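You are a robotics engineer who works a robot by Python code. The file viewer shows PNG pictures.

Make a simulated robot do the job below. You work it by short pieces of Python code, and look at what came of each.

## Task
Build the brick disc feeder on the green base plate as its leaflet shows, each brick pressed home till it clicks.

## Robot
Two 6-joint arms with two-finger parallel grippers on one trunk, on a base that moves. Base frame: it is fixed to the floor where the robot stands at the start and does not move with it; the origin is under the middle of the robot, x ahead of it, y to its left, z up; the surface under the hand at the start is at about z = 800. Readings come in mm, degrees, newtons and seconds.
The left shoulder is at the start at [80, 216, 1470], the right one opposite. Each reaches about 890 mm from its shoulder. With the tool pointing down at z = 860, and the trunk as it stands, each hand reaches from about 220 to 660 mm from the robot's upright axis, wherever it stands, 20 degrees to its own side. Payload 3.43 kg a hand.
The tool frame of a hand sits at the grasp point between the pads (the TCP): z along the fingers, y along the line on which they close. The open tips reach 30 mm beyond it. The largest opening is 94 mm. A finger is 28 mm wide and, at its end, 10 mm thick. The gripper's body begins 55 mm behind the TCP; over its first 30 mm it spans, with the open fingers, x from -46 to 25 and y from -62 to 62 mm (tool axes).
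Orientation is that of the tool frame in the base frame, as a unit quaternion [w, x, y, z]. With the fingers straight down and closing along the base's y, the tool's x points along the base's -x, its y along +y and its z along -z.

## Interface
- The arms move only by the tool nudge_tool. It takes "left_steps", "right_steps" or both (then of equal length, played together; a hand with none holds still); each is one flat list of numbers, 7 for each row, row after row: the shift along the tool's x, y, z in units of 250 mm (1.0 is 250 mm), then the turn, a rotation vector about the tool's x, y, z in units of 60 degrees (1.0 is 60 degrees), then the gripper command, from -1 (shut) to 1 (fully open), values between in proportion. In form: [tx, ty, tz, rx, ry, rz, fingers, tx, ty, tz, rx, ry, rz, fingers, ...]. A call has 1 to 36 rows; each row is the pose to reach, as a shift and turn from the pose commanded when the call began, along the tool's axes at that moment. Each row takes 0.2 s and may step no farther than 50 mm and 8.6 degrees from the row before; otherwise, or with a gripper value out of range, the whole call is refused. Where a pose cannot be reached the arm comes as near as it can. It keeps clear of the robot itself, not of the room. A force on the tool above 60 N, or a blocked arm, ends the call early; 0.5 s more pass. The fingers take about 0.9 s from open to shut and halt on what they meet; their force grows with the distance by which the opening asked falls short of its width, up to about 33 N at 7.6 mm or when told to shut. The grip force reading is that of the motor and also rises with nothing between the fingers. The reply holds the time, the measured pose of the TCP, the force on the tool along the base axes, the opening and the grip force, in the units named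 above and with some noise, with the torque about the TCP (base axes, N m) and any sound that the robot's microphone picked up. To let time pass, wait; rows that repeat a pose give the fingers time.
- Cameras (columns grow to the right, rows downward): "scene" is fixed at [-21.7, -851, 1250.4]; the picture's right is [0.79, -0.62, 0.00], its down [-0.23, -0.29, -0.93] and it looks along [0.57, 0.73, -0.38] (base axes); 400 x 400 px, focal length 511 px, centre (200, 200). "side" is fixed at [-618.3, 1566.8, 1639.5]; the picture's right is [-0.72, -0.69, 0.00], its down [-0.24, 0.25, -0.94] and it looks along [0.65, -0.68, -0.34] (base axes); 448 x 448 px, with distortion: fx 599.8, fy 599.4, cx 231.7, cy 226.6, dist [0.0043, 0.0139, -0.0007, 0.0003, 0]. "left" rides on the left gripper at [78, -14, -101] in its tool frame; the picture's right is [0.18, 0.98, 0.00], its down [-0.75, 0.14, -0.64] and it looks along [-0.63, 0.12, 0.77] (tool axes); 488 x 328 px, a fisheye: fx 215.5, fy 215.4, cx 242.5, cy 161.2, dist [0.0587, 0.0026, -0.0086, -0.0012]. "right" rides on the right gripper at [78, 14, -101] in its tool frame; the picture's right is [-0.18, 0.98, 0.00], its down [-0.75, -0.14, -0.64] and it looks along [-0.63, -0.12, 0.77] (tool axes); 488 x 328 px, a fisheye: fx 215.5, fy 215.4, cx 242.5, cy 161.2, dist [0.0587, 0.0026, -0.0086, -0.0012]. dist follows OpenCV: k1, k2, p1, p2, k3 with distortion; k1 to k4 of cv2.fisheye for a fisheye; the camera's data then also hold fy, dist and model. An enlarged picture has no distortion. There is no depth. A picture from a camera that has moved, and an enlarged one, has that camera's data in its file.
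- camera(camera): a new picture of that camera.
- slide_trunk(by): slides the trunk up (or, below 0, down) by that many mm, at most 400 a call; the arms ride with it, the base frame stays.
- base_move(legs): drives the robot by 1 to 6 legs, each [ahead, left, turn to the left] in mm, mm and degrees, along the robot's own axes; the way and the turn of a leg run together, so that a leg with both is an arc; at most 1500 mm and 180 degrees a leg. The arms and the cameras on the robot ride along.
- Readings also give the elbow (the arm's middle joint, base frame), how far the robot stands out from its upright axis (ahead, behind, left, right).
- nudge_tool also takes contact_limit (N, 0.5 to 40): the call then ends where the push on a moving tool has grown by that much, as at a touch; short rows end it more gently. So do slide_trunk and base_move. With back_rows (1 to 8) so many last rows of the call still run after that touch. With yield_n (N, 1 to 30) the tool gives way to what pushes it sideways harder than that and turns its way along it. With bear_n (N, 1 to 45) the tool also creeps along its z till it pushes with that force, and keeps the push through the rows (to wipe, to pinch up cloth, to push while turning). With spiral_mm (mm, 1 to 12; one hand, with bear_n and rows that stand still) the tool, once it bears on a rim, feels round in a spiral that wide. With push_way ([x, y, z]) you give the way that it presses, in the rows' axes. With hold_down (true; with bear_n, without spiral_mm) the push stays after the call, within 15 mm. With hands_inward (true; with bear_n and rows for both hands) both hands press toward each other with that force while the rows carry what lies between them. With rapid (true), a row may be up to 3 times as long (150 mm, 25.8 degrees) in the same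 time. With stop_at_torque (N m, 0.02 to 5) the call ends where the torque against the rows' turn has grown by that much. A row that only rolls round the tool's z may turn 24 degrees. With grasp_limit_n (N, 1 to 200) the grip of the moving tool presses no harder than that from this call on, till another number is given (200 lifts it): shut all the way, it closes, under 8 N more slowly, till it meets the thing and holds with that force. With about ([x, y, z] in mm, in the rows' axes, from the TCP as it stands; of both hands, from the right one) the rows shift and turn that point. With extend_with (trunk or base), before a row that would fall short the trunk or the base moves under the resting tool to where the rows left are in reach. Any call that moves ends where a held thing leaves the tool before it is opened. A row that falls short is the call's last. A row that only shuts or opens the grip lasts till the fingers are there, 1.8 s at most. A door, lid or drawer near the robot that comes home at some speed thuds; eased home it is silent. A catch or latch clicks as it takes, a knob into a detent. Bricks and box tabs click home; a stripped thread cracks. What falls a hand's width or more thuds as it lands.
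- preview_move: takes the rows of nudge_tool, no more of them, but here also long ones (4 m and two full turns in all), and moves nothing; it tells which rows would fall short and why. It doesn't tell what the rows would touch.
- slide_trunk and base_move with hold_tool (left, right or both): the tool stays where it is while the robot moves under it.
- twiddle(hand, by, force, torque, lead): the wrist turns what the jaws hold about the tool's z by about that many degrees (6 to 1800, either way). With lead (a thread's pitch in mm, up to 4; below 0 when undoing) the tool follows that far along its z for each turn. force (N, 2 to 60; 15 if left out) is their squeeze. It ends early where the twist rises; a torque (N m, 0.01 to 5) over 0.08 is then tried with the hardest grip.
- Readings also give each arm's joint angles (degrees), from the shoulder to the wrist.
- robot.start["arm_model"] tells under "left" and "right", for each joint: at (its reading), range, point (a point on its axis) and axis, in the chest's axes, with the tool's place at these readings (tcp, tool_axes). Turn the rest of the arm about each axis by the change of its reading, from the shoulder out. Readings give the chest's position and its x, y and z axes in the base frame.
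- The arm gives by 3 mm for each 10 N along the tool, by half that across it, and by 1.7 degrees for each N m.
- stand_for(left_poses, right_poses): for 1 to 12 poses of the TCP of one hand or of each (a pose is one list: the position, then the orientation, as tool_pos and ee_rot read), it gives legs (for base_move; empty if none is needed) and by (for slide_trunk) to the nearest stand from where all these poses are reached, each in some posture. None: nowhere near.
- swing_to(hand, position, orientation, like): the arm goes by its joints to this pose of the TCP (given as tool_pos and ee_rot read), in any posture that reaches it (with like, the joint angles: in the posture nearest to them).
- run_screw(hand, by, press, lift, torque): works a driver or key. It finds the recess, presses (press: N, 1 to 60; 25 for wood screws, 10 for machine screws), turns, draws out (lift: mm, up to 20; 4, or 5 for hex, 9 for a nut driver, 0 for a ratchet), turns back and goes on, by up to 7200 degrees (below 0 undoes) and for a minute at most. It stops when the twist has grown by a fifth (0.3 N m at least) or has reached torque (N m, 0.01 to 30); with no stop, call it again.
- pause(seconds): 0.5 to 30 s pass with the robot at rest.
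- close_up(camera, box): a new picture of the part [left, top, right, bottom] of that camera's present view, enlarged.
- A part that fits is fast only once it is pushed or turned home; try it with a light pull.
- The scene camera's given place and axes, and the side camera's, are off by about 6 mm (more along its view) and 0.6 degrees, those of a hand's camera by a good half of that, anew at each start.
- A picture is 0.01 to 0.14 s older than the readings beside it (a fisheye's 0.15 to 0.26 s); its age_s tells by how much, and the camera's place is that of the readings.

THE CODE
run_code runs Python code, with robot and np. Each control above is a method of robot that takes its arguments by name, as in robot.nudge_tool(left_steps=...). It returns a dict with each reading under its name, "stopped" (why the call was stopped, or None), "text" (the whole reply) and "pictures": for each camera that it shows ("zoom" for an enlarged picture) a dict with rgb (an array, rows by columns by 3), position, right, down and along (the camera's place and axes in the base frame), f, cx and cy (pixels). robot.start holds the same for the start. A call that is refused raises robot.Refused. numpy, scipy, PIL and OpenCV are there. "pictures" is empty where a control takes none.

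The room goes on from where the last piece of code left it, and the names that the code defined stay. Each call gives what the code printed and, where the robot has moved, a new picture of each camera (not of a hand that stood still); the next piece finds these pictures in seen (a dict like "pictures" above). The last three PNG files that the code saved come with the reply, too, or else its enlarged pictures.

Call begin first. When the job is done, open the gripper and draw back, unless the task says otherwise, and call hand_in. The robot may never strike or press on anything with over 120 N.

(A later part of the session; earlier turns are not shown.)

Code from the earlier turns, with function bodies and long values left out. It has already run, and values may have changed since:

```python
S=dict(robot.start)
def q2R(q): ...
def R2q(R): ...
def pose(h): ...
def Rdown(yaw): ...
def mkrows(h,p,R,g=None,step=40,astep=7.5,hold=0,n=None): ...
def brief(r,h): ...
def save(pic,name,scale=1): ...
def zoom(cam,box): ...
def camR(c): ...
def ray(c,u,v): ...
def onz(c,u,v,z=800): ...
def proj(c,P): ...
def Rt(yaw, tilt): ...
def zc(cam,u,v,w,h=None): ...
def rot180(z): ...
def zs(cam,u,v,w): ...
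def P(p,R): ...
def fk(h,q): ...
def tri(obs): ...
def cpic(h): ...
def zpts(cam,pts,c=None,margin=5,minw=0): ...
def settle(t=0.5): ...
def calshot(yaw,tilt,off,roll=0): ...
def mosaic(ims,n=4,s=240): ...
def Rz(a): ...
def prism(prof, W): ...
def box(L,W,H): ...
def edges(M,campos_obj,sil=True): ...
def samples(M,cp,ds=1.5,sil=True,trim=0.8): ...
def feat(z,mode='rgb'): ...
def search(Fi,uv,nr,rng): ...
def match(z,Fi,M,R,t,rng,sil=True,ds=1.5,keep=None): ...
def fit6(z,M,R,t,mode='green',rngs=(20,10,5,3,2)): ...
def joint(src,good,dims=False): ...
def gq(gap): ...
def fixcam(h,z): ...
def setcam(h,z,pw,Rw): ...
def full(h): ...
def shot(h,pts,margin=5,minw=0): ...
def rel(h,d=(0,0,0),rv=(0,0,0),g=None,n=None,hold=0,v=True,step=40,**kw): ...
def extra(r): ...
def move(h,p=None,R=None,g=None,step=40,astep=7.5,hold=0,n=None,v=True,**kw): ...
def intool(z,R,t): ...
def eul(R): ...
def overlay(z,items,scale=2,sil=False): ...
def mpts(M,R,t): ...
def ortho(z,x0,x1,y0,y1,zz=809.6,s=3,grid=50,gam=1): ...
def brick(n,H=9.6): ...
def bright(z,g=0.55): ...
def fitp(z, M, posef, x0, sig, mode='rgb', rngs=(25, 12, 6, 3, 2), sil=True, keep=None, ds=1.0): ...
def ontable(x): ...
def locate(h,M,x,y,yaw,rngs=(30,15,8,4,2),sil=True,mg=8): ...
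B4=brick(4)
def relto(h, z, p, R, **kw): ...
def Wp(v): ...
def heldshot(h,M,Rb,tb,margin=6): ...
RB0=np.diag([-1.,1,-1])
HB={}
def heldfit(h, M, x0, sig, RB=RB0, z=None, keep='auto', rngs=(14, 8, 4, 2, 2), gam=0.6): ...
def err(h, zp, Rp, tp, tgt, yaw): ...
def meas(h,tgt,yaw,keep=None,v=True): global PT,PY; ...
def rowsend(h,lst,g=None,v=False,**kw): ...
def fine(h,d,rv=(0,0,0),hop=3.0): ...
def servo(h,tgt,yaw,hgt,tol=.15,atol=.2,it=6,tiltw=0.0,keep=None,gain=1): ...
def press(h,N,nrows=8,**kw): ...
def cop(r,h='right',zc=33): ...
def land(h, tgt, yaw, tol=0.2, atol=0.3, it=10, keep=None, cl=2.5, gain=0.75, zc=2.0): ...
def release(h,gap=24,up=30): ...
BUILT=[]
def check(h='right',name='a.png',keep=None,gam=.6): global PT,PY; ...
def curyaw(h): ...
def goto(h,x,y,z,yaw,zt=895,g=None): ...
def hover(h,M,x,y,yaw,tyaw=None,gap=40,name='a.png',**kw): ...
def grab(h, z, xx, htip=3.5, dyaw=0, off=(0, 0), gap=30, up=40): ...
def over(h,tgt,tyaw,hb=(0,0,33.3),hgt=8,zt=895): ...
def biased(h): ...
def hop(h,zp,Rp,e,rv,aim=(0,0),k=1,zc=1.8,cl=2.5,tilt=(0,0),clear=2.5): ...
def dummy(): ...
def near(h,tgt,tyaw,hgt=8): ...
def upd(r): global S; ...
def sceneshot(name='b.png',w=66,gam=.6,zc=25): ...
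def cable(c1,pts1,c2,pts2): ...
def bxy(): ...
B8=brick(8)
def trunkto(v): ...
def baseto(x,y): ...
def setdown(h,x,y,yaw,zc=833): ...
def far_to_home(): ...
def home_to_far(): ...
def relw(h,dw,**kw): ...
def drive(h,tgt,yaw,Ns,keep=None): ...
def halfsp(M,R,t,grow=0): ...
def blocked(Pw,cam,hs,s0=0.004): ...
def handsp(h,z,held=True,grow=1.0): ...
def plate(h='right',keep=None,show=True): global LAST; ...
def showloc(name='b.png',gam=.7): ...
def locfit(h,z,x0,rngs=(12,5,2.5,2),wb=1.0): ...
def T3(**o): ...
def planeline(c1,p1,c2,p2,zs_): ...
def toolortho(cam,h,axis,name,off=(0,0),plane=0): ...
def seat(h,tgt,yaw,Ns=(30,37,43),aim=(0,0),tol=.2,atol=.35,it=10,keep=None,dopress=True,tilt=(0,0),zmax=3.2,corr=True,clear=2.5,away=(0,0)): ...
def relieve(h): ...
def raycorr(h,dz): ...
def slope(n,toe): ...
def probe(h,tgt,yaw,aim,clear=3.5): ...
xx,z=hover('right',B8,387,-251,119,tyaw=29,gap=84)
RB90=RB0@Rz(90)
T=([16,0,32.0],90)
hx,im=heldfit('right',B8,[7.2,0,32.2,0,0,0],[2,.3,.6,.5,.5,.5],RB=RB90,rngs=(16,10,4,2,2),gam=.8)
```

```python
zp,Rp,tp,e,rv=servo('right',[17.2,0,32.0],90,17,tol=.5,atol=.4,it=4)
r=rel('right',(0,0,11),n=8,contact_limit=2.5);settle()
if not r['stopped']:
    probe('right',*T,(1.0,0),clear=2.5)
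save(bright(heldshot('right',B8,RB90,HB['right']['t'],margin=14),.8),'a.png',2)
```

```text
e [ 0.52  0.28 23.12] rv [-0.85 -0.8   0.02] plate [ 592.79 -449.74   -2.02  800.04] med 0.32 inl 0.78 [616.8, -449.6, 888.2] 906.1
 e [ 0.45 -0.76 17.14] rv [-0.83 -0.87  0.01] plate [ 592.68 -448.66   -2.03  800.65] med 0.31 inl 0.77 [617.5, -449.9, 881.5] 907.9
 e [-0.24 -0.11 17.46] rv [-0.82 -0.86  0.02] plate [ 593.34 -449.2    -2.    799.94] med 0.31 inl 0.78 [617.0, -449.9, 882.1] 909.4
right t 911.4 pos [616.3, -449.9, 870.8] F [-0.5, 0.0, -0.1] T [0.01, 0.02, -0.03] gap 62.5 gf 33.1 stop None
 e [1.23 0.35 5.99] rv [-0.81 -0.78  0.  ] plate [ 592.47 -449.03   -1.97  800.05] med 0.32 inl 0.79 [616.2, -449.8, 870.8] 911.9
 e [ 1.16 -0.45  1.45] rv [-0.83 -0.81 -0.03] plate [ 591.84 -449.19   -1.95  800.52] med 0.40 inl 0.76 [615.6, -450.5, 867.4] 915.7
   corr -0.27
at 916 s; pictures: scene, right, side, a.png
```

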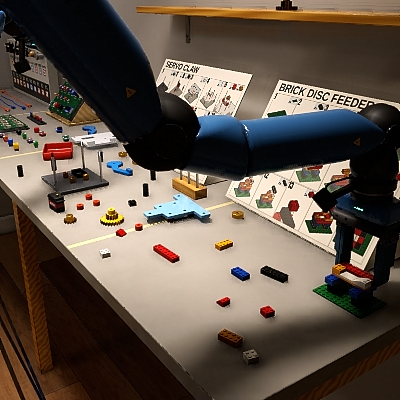

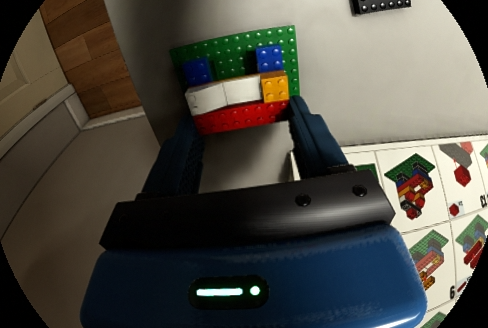

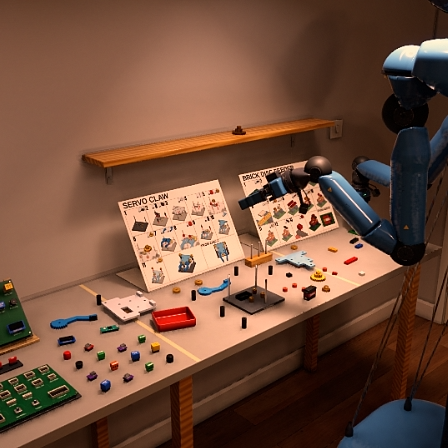

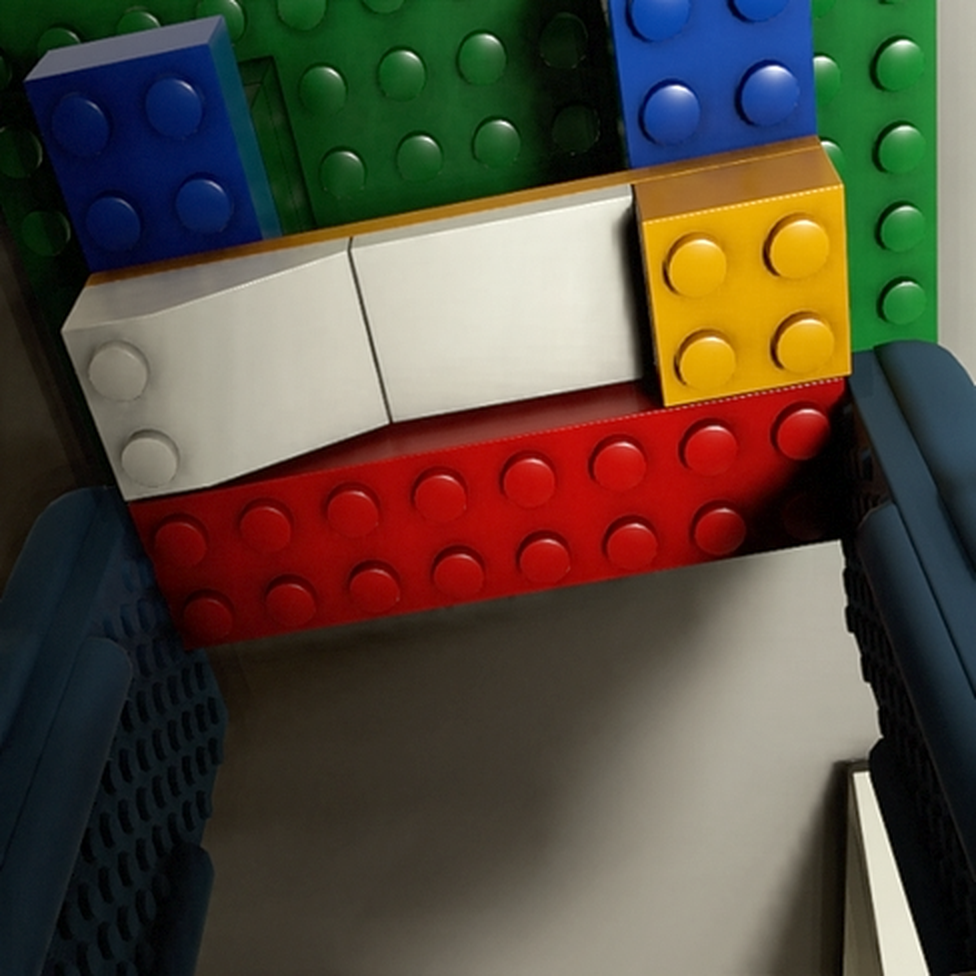

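```python
ok=seat('right',*T,Ns=(28,33),corr=False,tol=.18,atol=.25);print(ok)
save(bright(heldshot('right',B8,RB90,HB['right']['t'],margin=14),.8),'a.png',2)
```

```text
e [ 1.04 -0.4   1.7 ] rv [-0.83 -0.81 -0.02] plate [ 591.83 -449.22   -1.96  800.53] med 0.37 inl 0.77 [615.6, -450.5, 867.4] 915.7
 e [ 0.32 -0.43  1.7 ] rv [-0.83 -0.81 -0.27] plate [ 592.55 -449.92   -1.69  800.79] med 0.38 inl 0.77 [615.8, -451.2, 867.5] 919.2
 e [ 0.29 -0.04  1.3 ] rv [-0.77 -0.81 -0.27] plate [ 592.63 -449.43   -1.69  800.33] med 0.36 inl 0.77 [615.9, -450.1, 866.2] 922.5
   **  924.4 heard: click
   >> heard: click
   F [-3.6, -0.6, 29.0] cop [-7.6  4.1]
 e [ 0.32 -0.07 -0.41] rv [-0.98 -0.8  -0.32] plate [ 592.05 -448.99   -1.74  800.06] med 0.37 inl 0.85 [614.1, -449.1, 864.4] 924.9
True
at 925 s; pictures: scene, left, side, a.png
```

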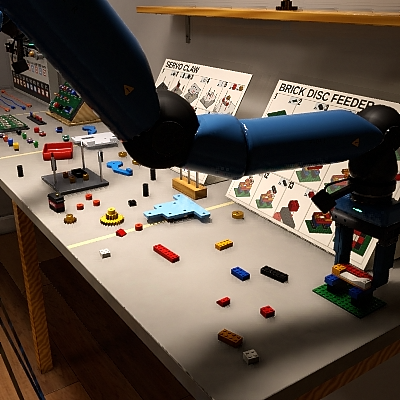

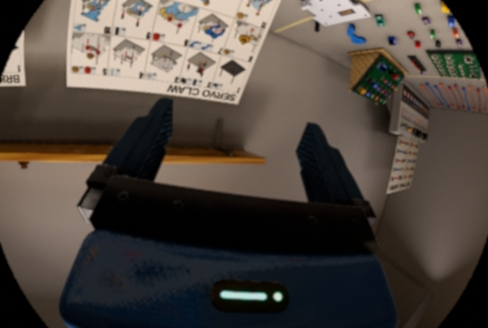

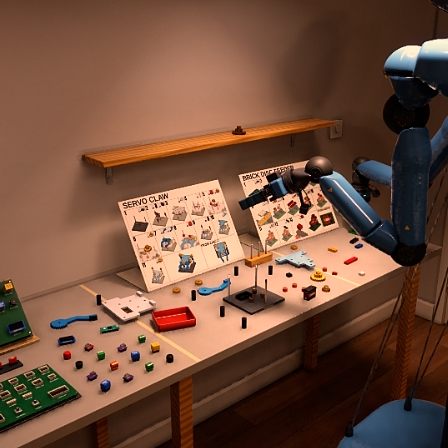

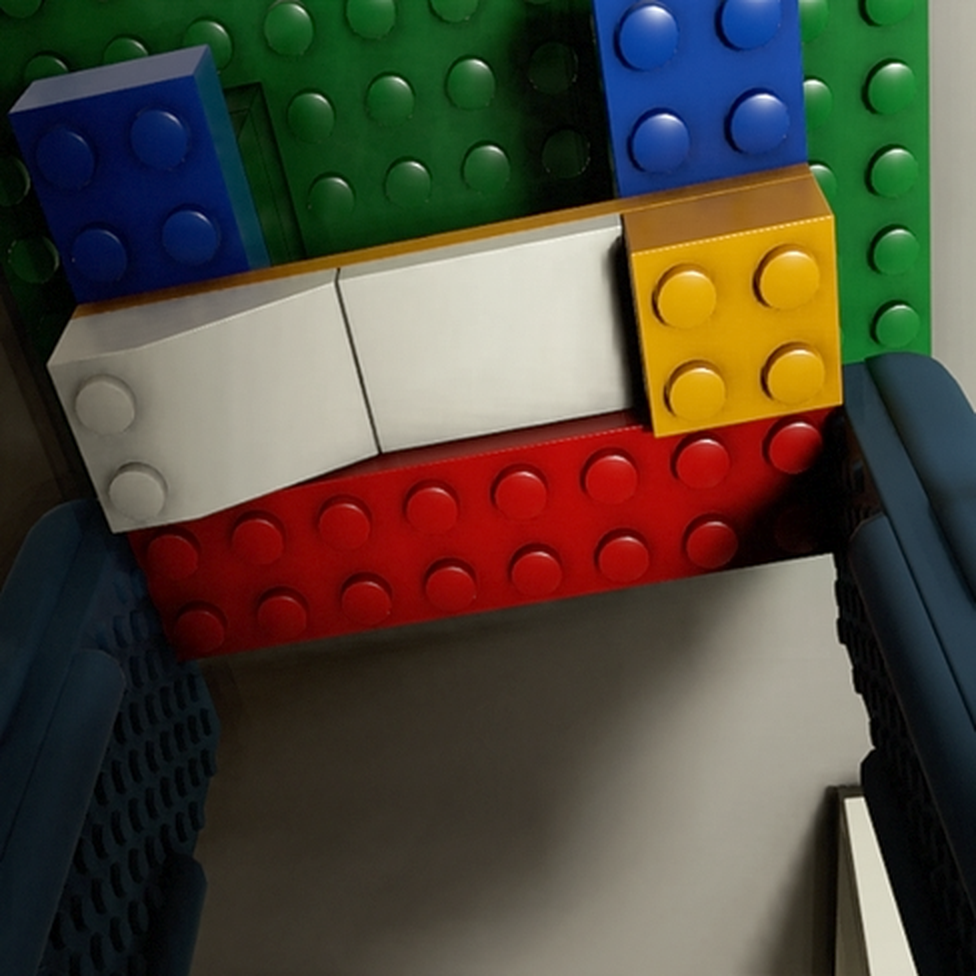

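```python
release('right',gap=74);BUILT.append((B8,*T));rel('right',(0,0,-8),g=gq(90),v=False);check(name='b.png')
xx,z=hover('right',B8,445,-150,90,tyaw=0,gap=84,zt=905,name='c.png')
assert abs(xx[0]-445)<3 and abs(xx[1]+150)<3
grab('right',z,xx,htip=2.8,dyaw=-90,off=(-7.7,0),gap=76)
T=([-16,0,32.0],90)
over('right',[-17,0,32.0],0,hb=(-7.2,0,32.2),hgt=24,zt=905)
hx,im=heldfit('right',B8,[-7.2,0,32.2,0,0,0],[2,.3,.6,.2,.3,.5],RB=RB90,rngs=(16,10,4,2,2),gam=.8);save(im,'a.png');biased('right')
zp,Rp,tp,e,rv=meas('right',*T)
```

```text
released [0.1, 0.6, 2.1] [-0.1, 0.0, -0.9] 73.6
plate [ 592.87 -449.35   -1.75  800.12   -0.06   -0.06] med 0.27 inl 0.83 sd [0.03 0.02 0.03 0.06 0.03 0.03]
located [ 444.9  -149.29   90.08  800.04] med 0.17 inl 0.98
touch [436.2, -149.8, 830.8] True
grip 62.6 33.1 [-0.2, -0.1, 1.0]
lifted 62.6 [0.1, -0.5, 1.2]
held [-7.94 -0.   33.6   0.05  0.01 -0.12] med 0.10 inl 0.88 sd [0.1  0.3  0.16 0.18 0.14 0.11]
 e [ 0.34 -0.04 20.72] rv [0.32 0.25 0.23] plate [ 592.73 -448.38   -1.78  800.51] med 0.23 inl 0.80 [568.8, -447.7, 887.3] 945.1
at 945 s; pictures: scene, right, left, side, b.png, c.png, a.png
```

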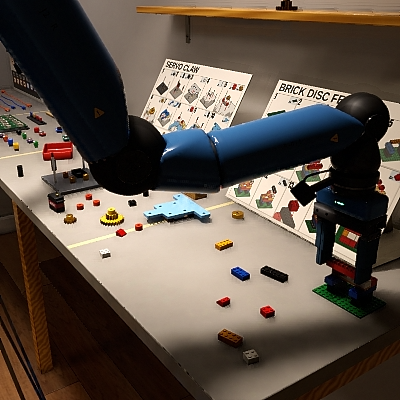

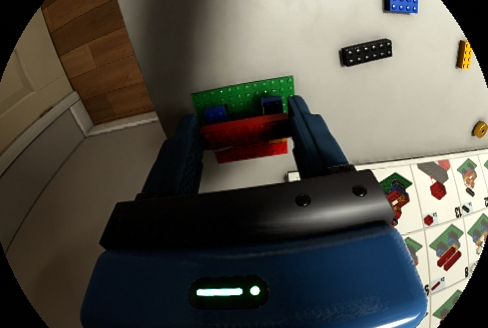

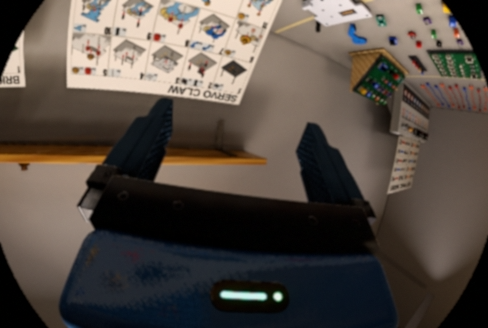

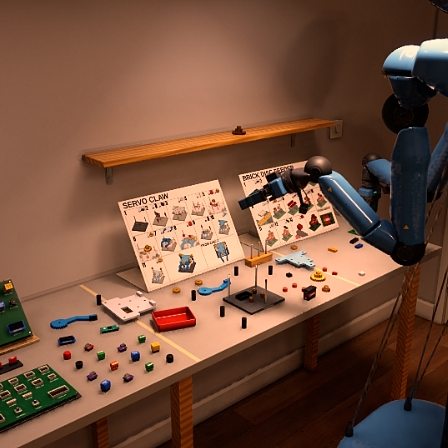

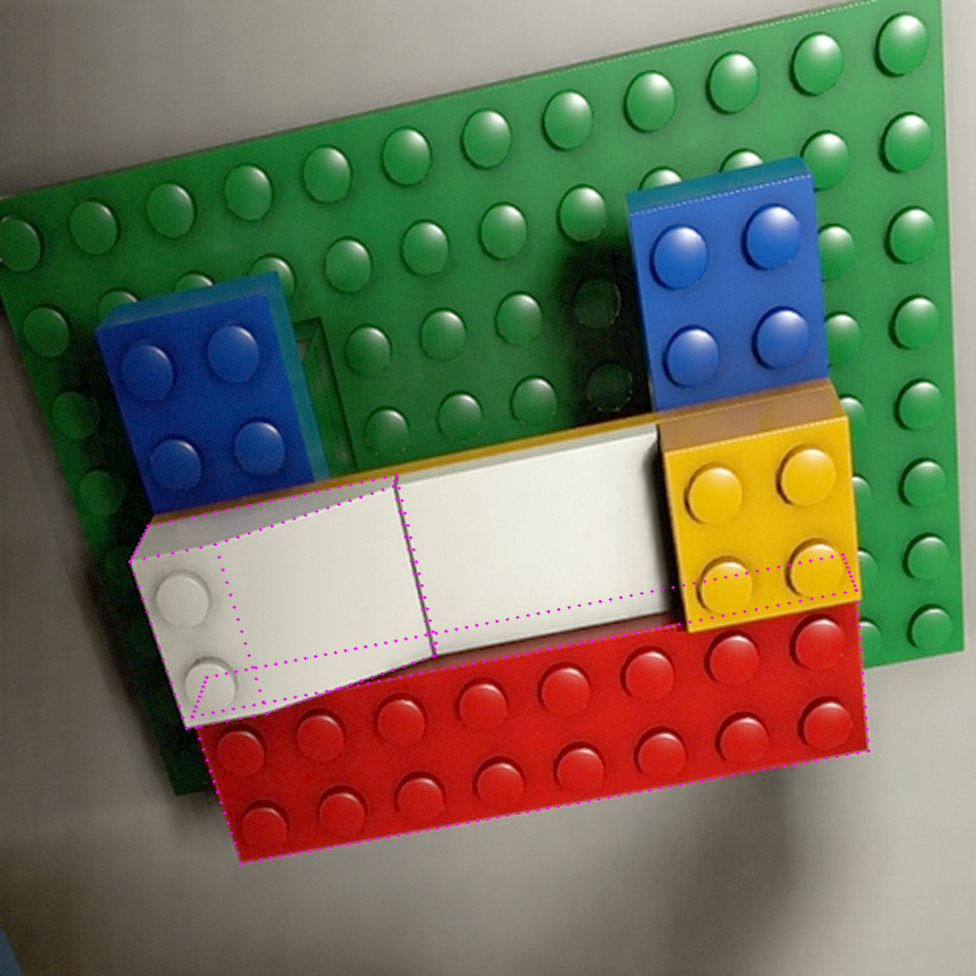

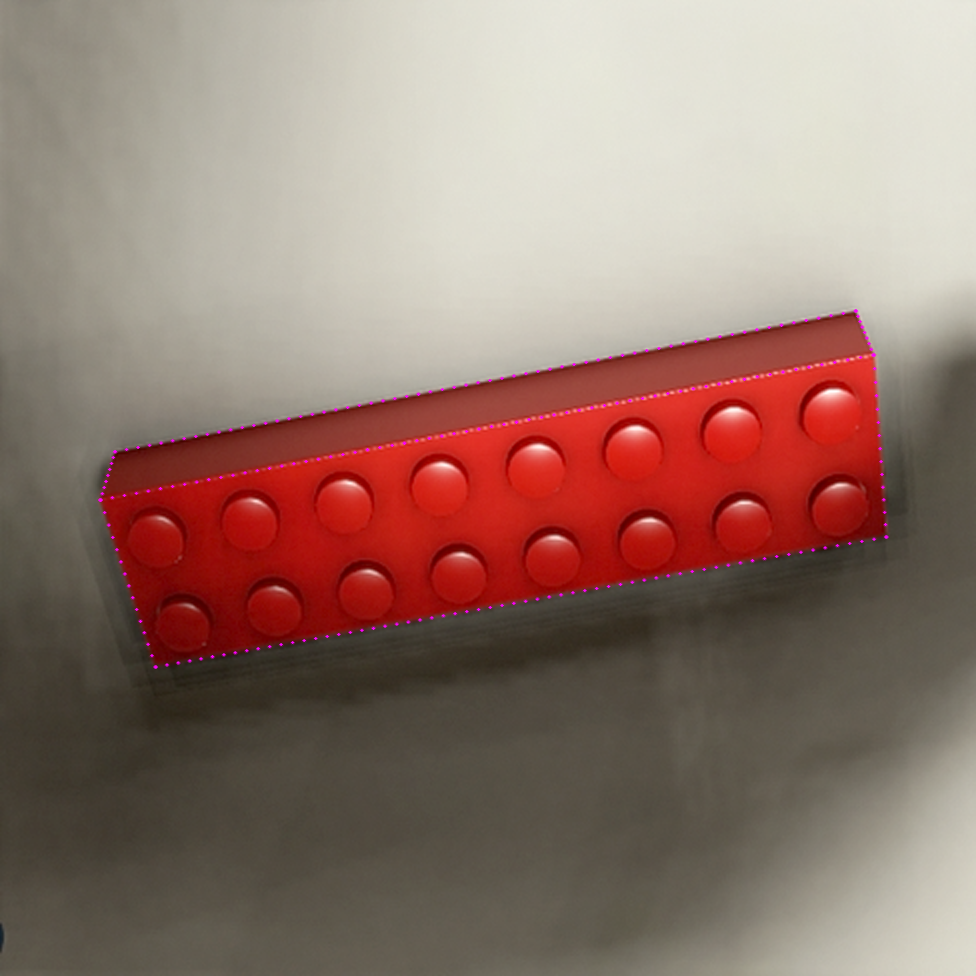

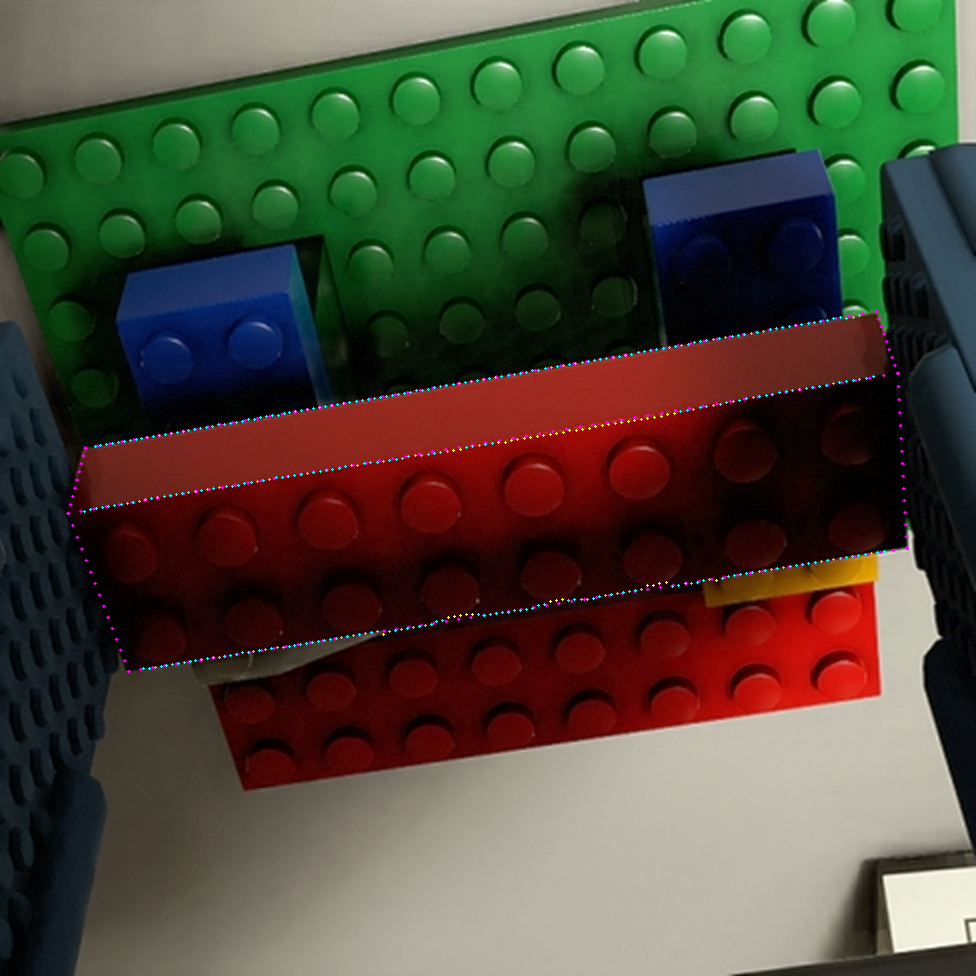

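```python
kp=lambda Ps,Ds:(abs(Ds[:,1])<.5)
hx,im=heldfit('right',B8,[-7.5,0,32.8,0,0,0],[2,.3,.6,.2,.3,.5],RB=RB90,rngs=(6,4,2,2),gam=.8,keep=kp,z=HB['right']['z']);biased('right')
zp,Rp,tp,e,rv=servo('right',[-17.5,0,32.0],90,17,tol=.5,atol=.4,it=4)
r=rel('right',(0,0,11),n=8,contact_limit=2.5);settle()
if not r['stopped']:
    print(probe('right',*T,(-1.1,0),clear=2.8))
save(bright(heldshot('right',B8,RB90,HB['right']['t'],margin=14),.8),'a.png',2);showloc()
```

```text
held [-7.9  -0.04 33.54  0.07  0.02 -0.11] med 0.12 inl 0.86 sd [0.09 0.05 0.14 0.18 0.14 0.11]
 e [ 1.8  -0.07 20.78] rv [0.29 0.26 0.21] plate [ 592.74 -448.38   -1.78  800.51] med 0.26 inl 0.82 [568.8, -447.7, 887.3] 945.1
 e [-0.44  0.48 16.84] rv [-0.14 -0.13  0.15] plate [ 592.54 -448.57   -1.75  800.24] med 0.27 inl 0.91 [567.0, -446.6, 883.1] 946.6
right t 948.6 pos [565.3, -448.0, 871.2] F [0.1, 0.5, 0.4] T [-0.02, 0.0, 0.0] gap 62.6 gf 33.1 stop None
 e [-2.02 -0.27  6.07] rv [-0.13 -0.15  0.17] plate [ 592.03 -448.62   -1.76  799.46] med 0.24 inl 0.88 [565.4, -448.0, 871.3] 949.1
 e [-1.12  0.49  1.64] rv [-0.06 -0.13 -0.3 ] plate [ 593.1  -448.49   -1.65  799.91] med 0.21 inl 0.88 [568.2, -447.4, 868.4] 952.4
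   corr -0.08
True
at 952 s; pictures: scene, right, side, a.png, b.png
```

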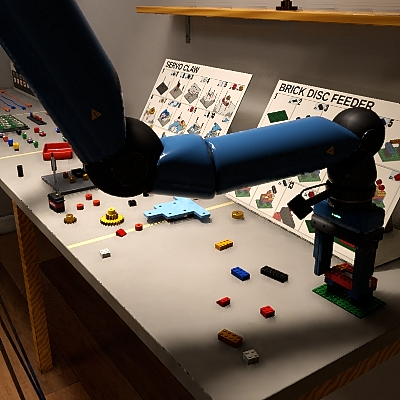

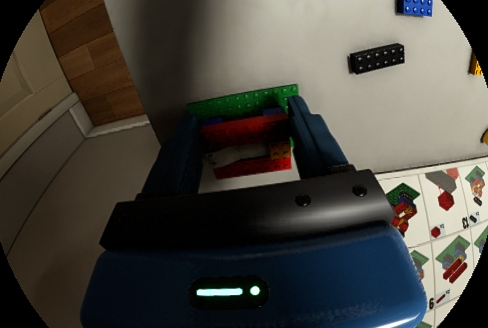

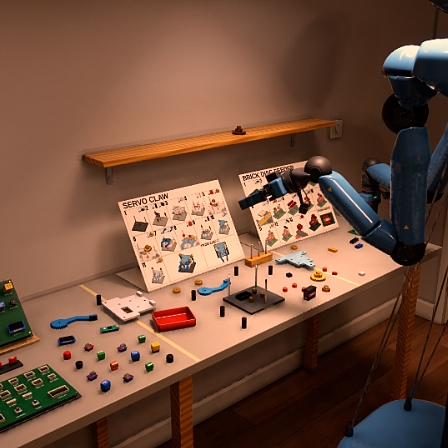

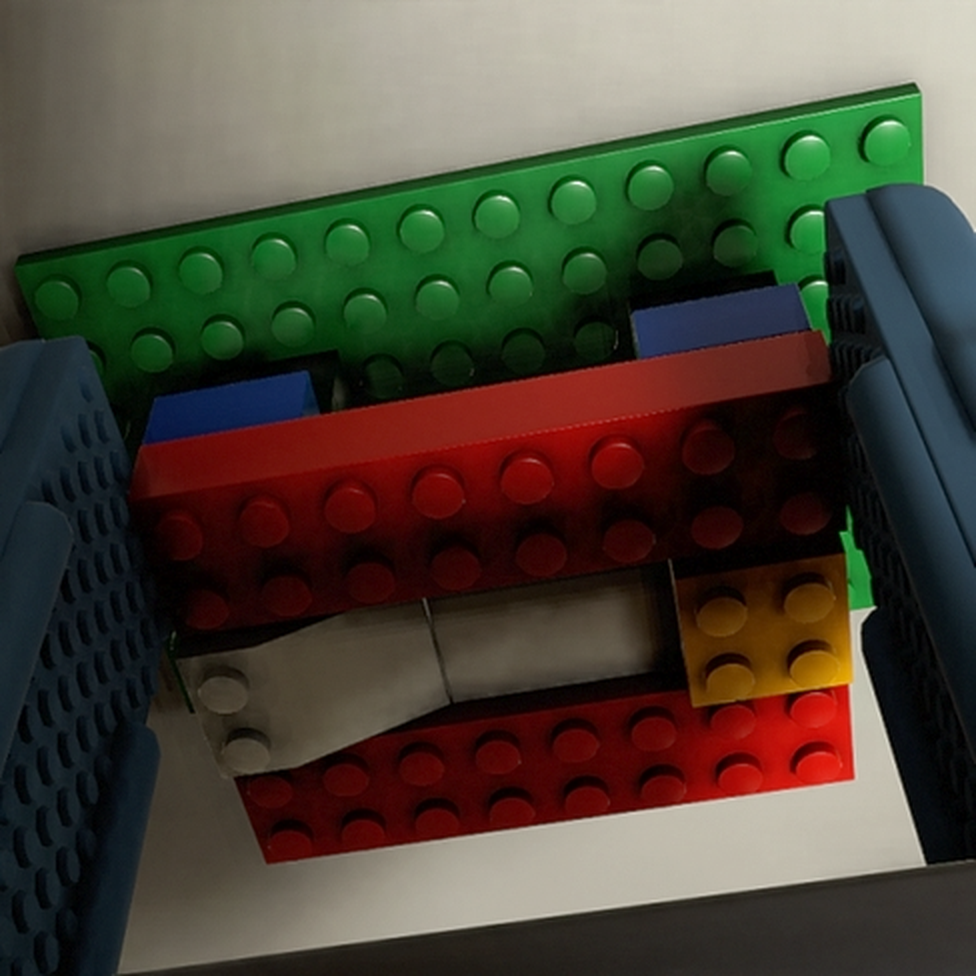

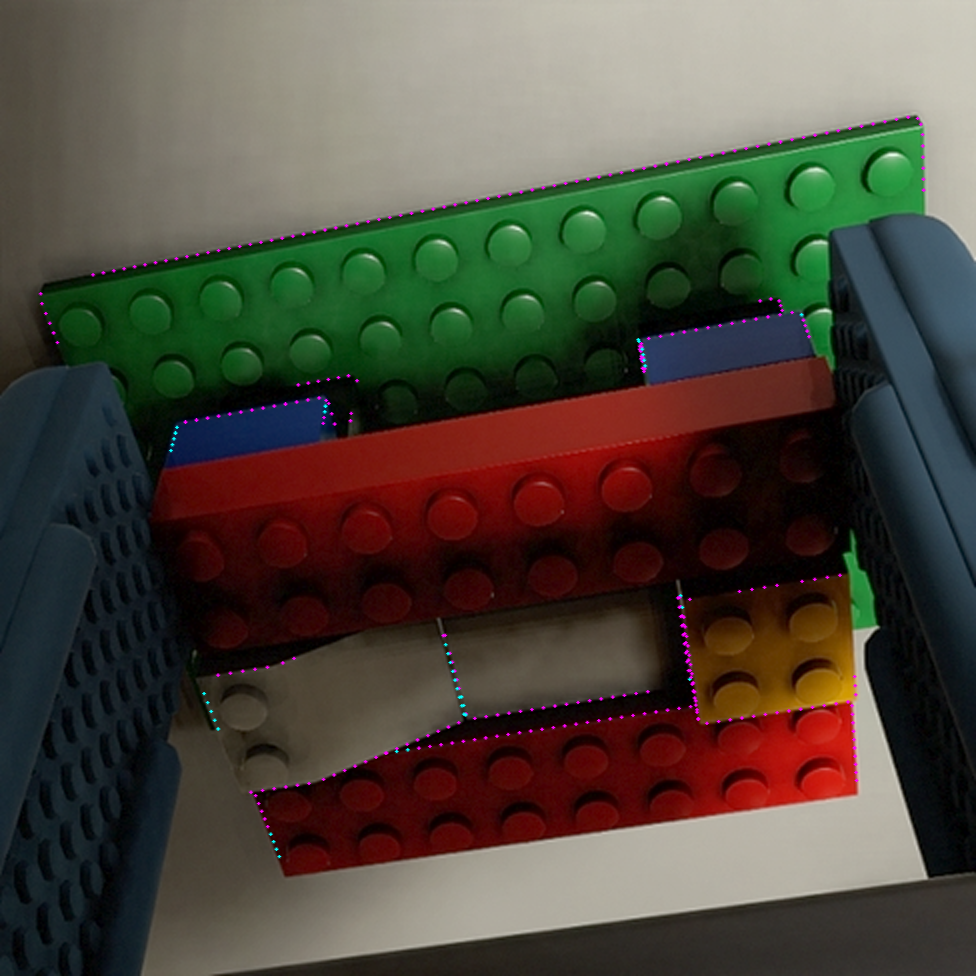

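```python
ok=seat('right',*T,Ns=(28,33),corr=False,tol=.18,atol=.25);print(ok)
save(bright(heldshot('right',B8,RB90,HB['right']['t'],margin=14),.8),'a.png',2)
```

```text
e [-1.11  0.48  1.5 ] rv [-0.06 -0.12 -0.31] plate [ 593.05 -448.47   -1.65  800.13] med 0.26 inl 0.88 [568.2, -447.4, 868.4] 952.4
 e [-0.11 -0.11  1.19] rv [-0.08 -0.27  0.11] plate [ 593.33 -448.6    -1.65  799.91] med 0.23 inl 0.81 [568.9, -448.8, 867.2] 955.6
   **  957.4 heard: click
   >> heard: click
   F [-5.5, 1.0, 27.9] cop [6.9 2.4]
 e [-0.12 -0.06 -0.31] rv [-0.42 -0.81  0.04] plate [ 592.29 -448.78   -1.67  799.99] med 0.27 inl 0.79 [567.7, -448.0, 864.8] 957.9
True
at 958 s; pictures: scene, left, side, a.png
```

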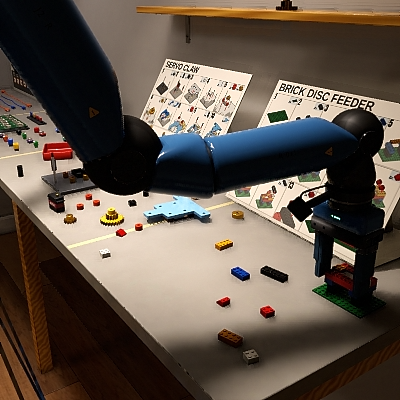

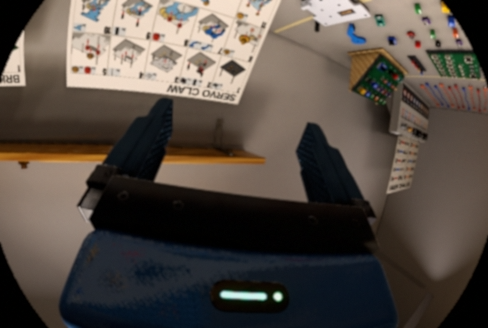

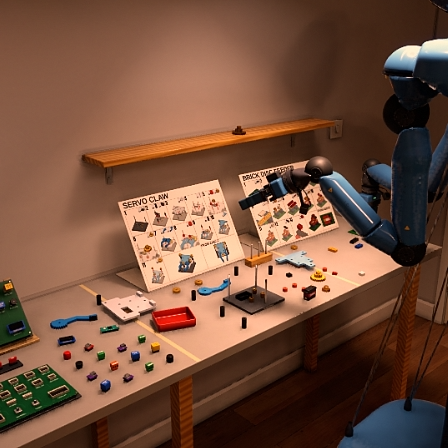

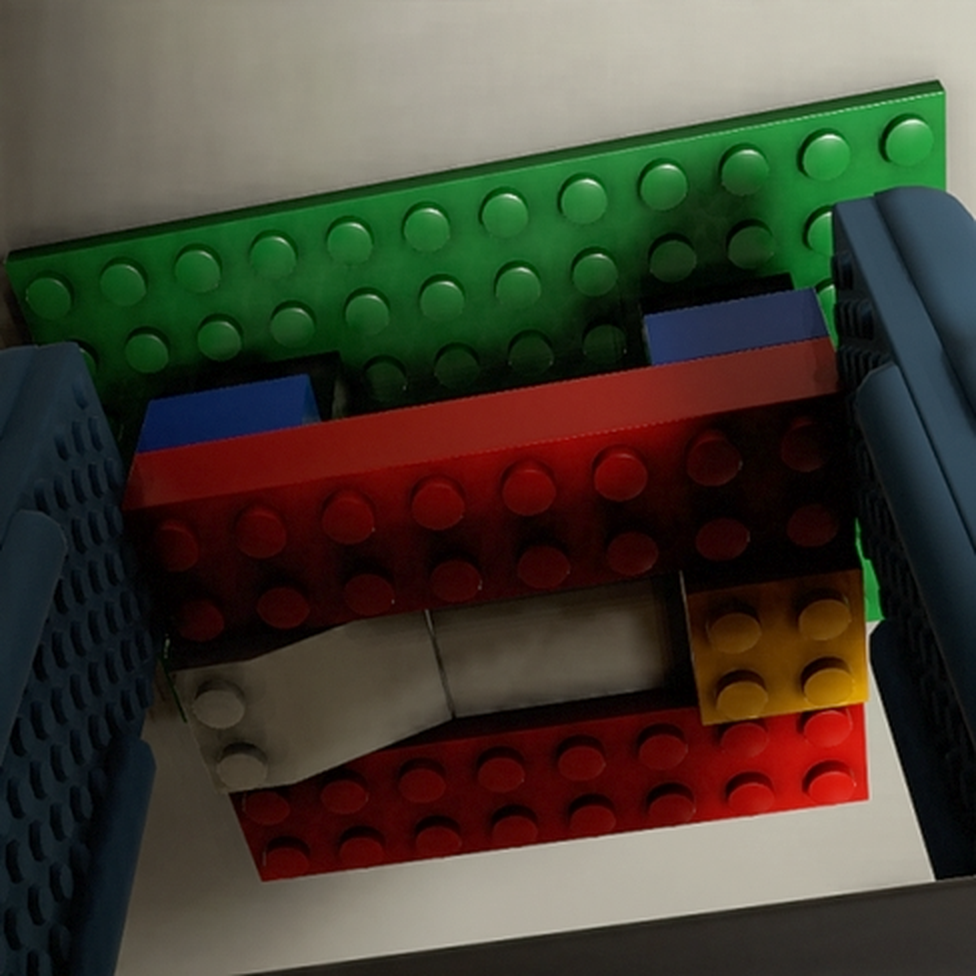

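```python
release('right',gap=74);BUILT.append((B8,*T));rel('right',(-20,0,-8),g=gq(90),v=False);check(name='b.png')
xx,z=hover('right',B4,550,-190,0,tyaw=-90,gap=56,zt=910,name='c.png')
assert abs(xx[0]-550)<3 and abs(xx[1]+190)<3
sceneshot('d.png')
grab('right',z,xx,htip=3.6,dyaw=-90,off=(6.7,0),gap=44)
T=([16,-16,41.6],90)
over('right',[17,-16,41.6],0,hb=(7.2,0,33),hgt=16,zt=910)
hx,im=heldfit('right',B4,[7.2,0,33,0,0,0],[2,.3,.6,.2,.3,.5],RB=RB90,rngs=(16,10,4,2,2),gam=.8);save(im,'a.png');biased('right')
zp,Rp,tp,e,rv=meas('right',*T)
```

```text
released [0.0, 0.2, 1.7] [0.1, -0.4, 0.9] 73.8
plate [ 592.03 -448.65   -1.69  800.63   -0.02   -0.07] med 0.30 inl 0.82 sd [0.04 0.02 0.03 0.06 0.03 0.03]
located [ 550.53 -190.69    0.26  799.85] med 0.26 inl 0.86
touch [550.5, -197.9, 829.9] True
grip 30.6 32.9 [-0.4, -1.2, 1.0]
lifted 30.6 [-0.8, -0.1, 0.2]
held [ 7.22  0.12 33.78  0.03 -0.25 -0.42] med 0.20 inl 0.62 sd [0.06 0.04 0.14 0.18 0.29 0.1 ]
 e [ 1.34 -0.12 14.24] rv [ 0.11 -0.15  0.32] plate [ 591.63 -447.53   -1.63  800.06] med 0.27 inl 0.80 [615.2, -465.0, 890.2] 979.6
at 980 s; pictures: scene, right, left, side, c.png, d.png, a.png
```

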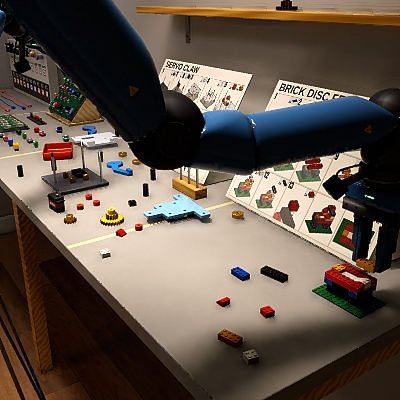

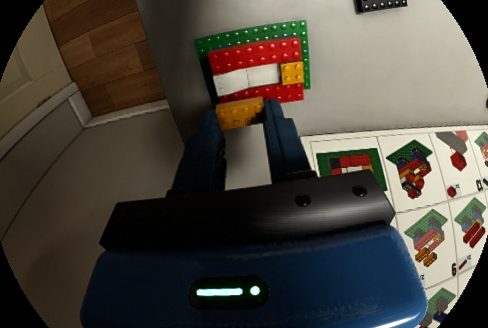

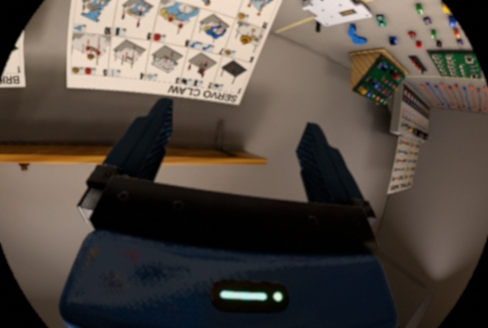

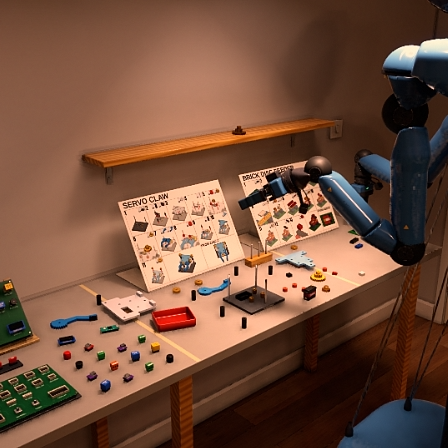

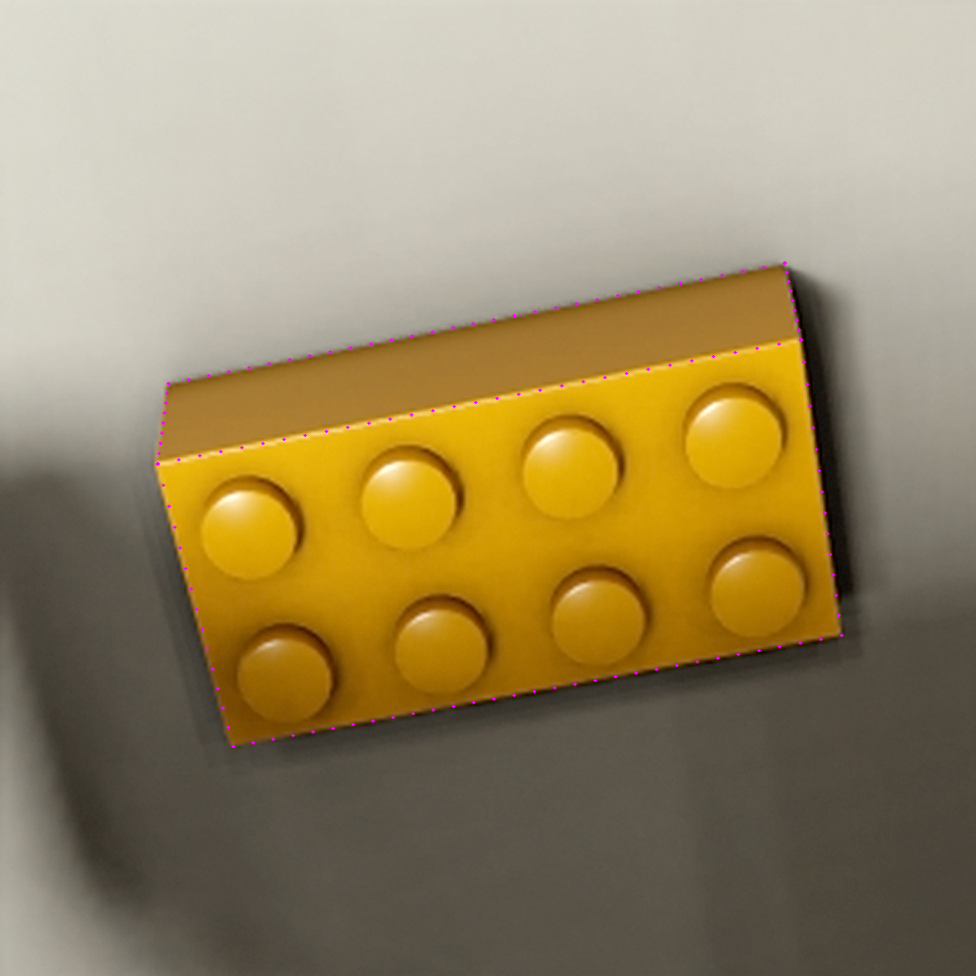

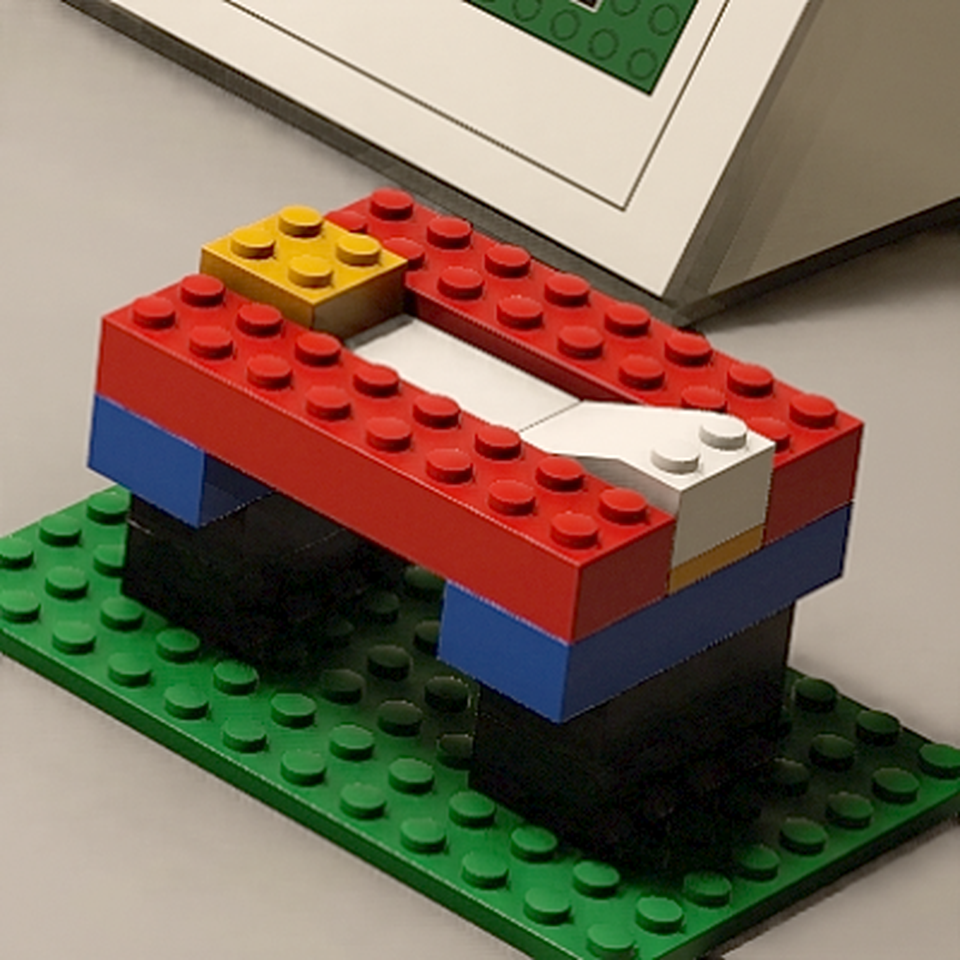

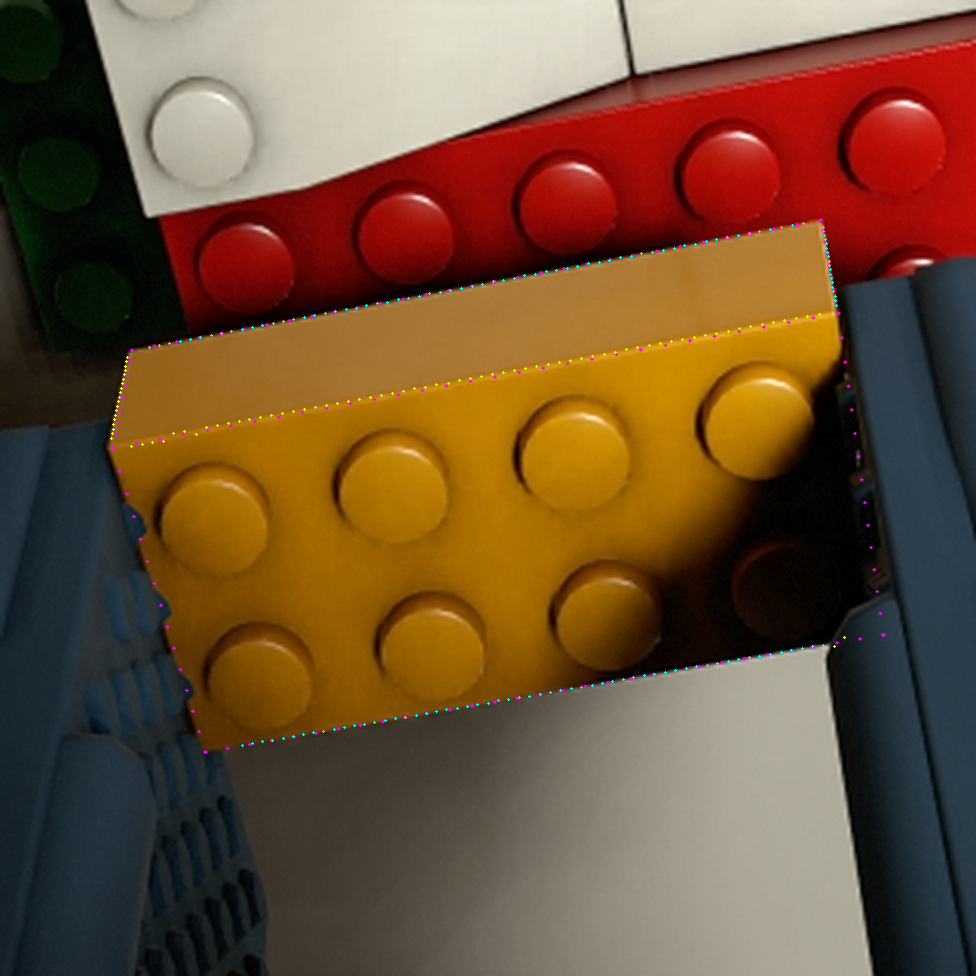

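```python
zp,Rp,tp,e,rv=servo('right',[17.0,-16,41.6],90,9,tol=.6,atol=.4,it=3)
print(probe('right',*T,(1.0,0),clear=3.5))
ok=seat('right',*T,Ns=(28,33),corr=False,tol=.18,atol=.3,zmax=4.2,clear=3.2,aim=(.15,0),away=(.3,0));print(ok)
save(bright(heldshot('right',B4,RB90,HB['right']['t'],margin=14),.8),'a.png',2)
```

```text
e [ 0.33 -0.09 14.38] rv [ 0.11 -0.15  0.32] plate [ 591.63 -447.54   -1.63  799.92] med 0.28 inl 0.81 [615.2, -465.0, 890.2] 979.6
 e [ 0.75 -0.16  8.53] rv [ 0.12 -0.21  0.33] plate [ 592.76 -448.     -1.63  800.03] med 0.31 inl 0.81 [617.0, -465.2, 884.2] 981.1
 e [-0.56 -0.09  9.09] rv [ 0.13 -0.19 -0.16] plate [ 591.86 -448.03   -1.6   800.02] med 0.31 inl 0.80 [615.4, -465.7, 884.9] 982.7
 e [ 0.43 -0.08  9.16] rv [ 0.13 -0.19 -0.17] plate [ 591.86 -448.04   -1.6   799.95] med 0.34 inl 0.80 [615.4, -465.7, 884.9] 982.7
 e [ 1.06 -0.14  1.27] rv [ 0.12 -0.18 -0.18] plate [ 591.86 -448.19   -1.61  800.38] med 0.33 inl 0.79 [615.8, -464.9, 877.2] 986.2
   corr -0.45
True
 e [ 0.84 -0.09  1.71] rv [ 0.12 -0.18 -0.18] plate [ 591.86 -448.19   -1.6   800.39] med 0.31 inl 0.79 [615.8, -464.9, 877.2] 986.2
 e [0.22 0.02 1.29] rv [ 0.17 -0.05 -0.13] plate [ 592.25 -447.93   -1.32  799.98] med 0.29 inl 0.80 [615.8, -465.3, 876.1] 989.6
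   **  991.4 heard: click
   >> heard: click
   F [-2.2, 0.0, 27.7] cop [-7.1  1.1]
 e [ 0.38  0.04 -0.52] rv [-0.14 -0.27 -0.11] plate [ 592.47 -448.82   -1.29  800.45] med 0.22 inl 0.87 [615.9, -465.2, 876.2] 992.0
True
at 992 s; pictures: scene, right, left, side, a.png
```

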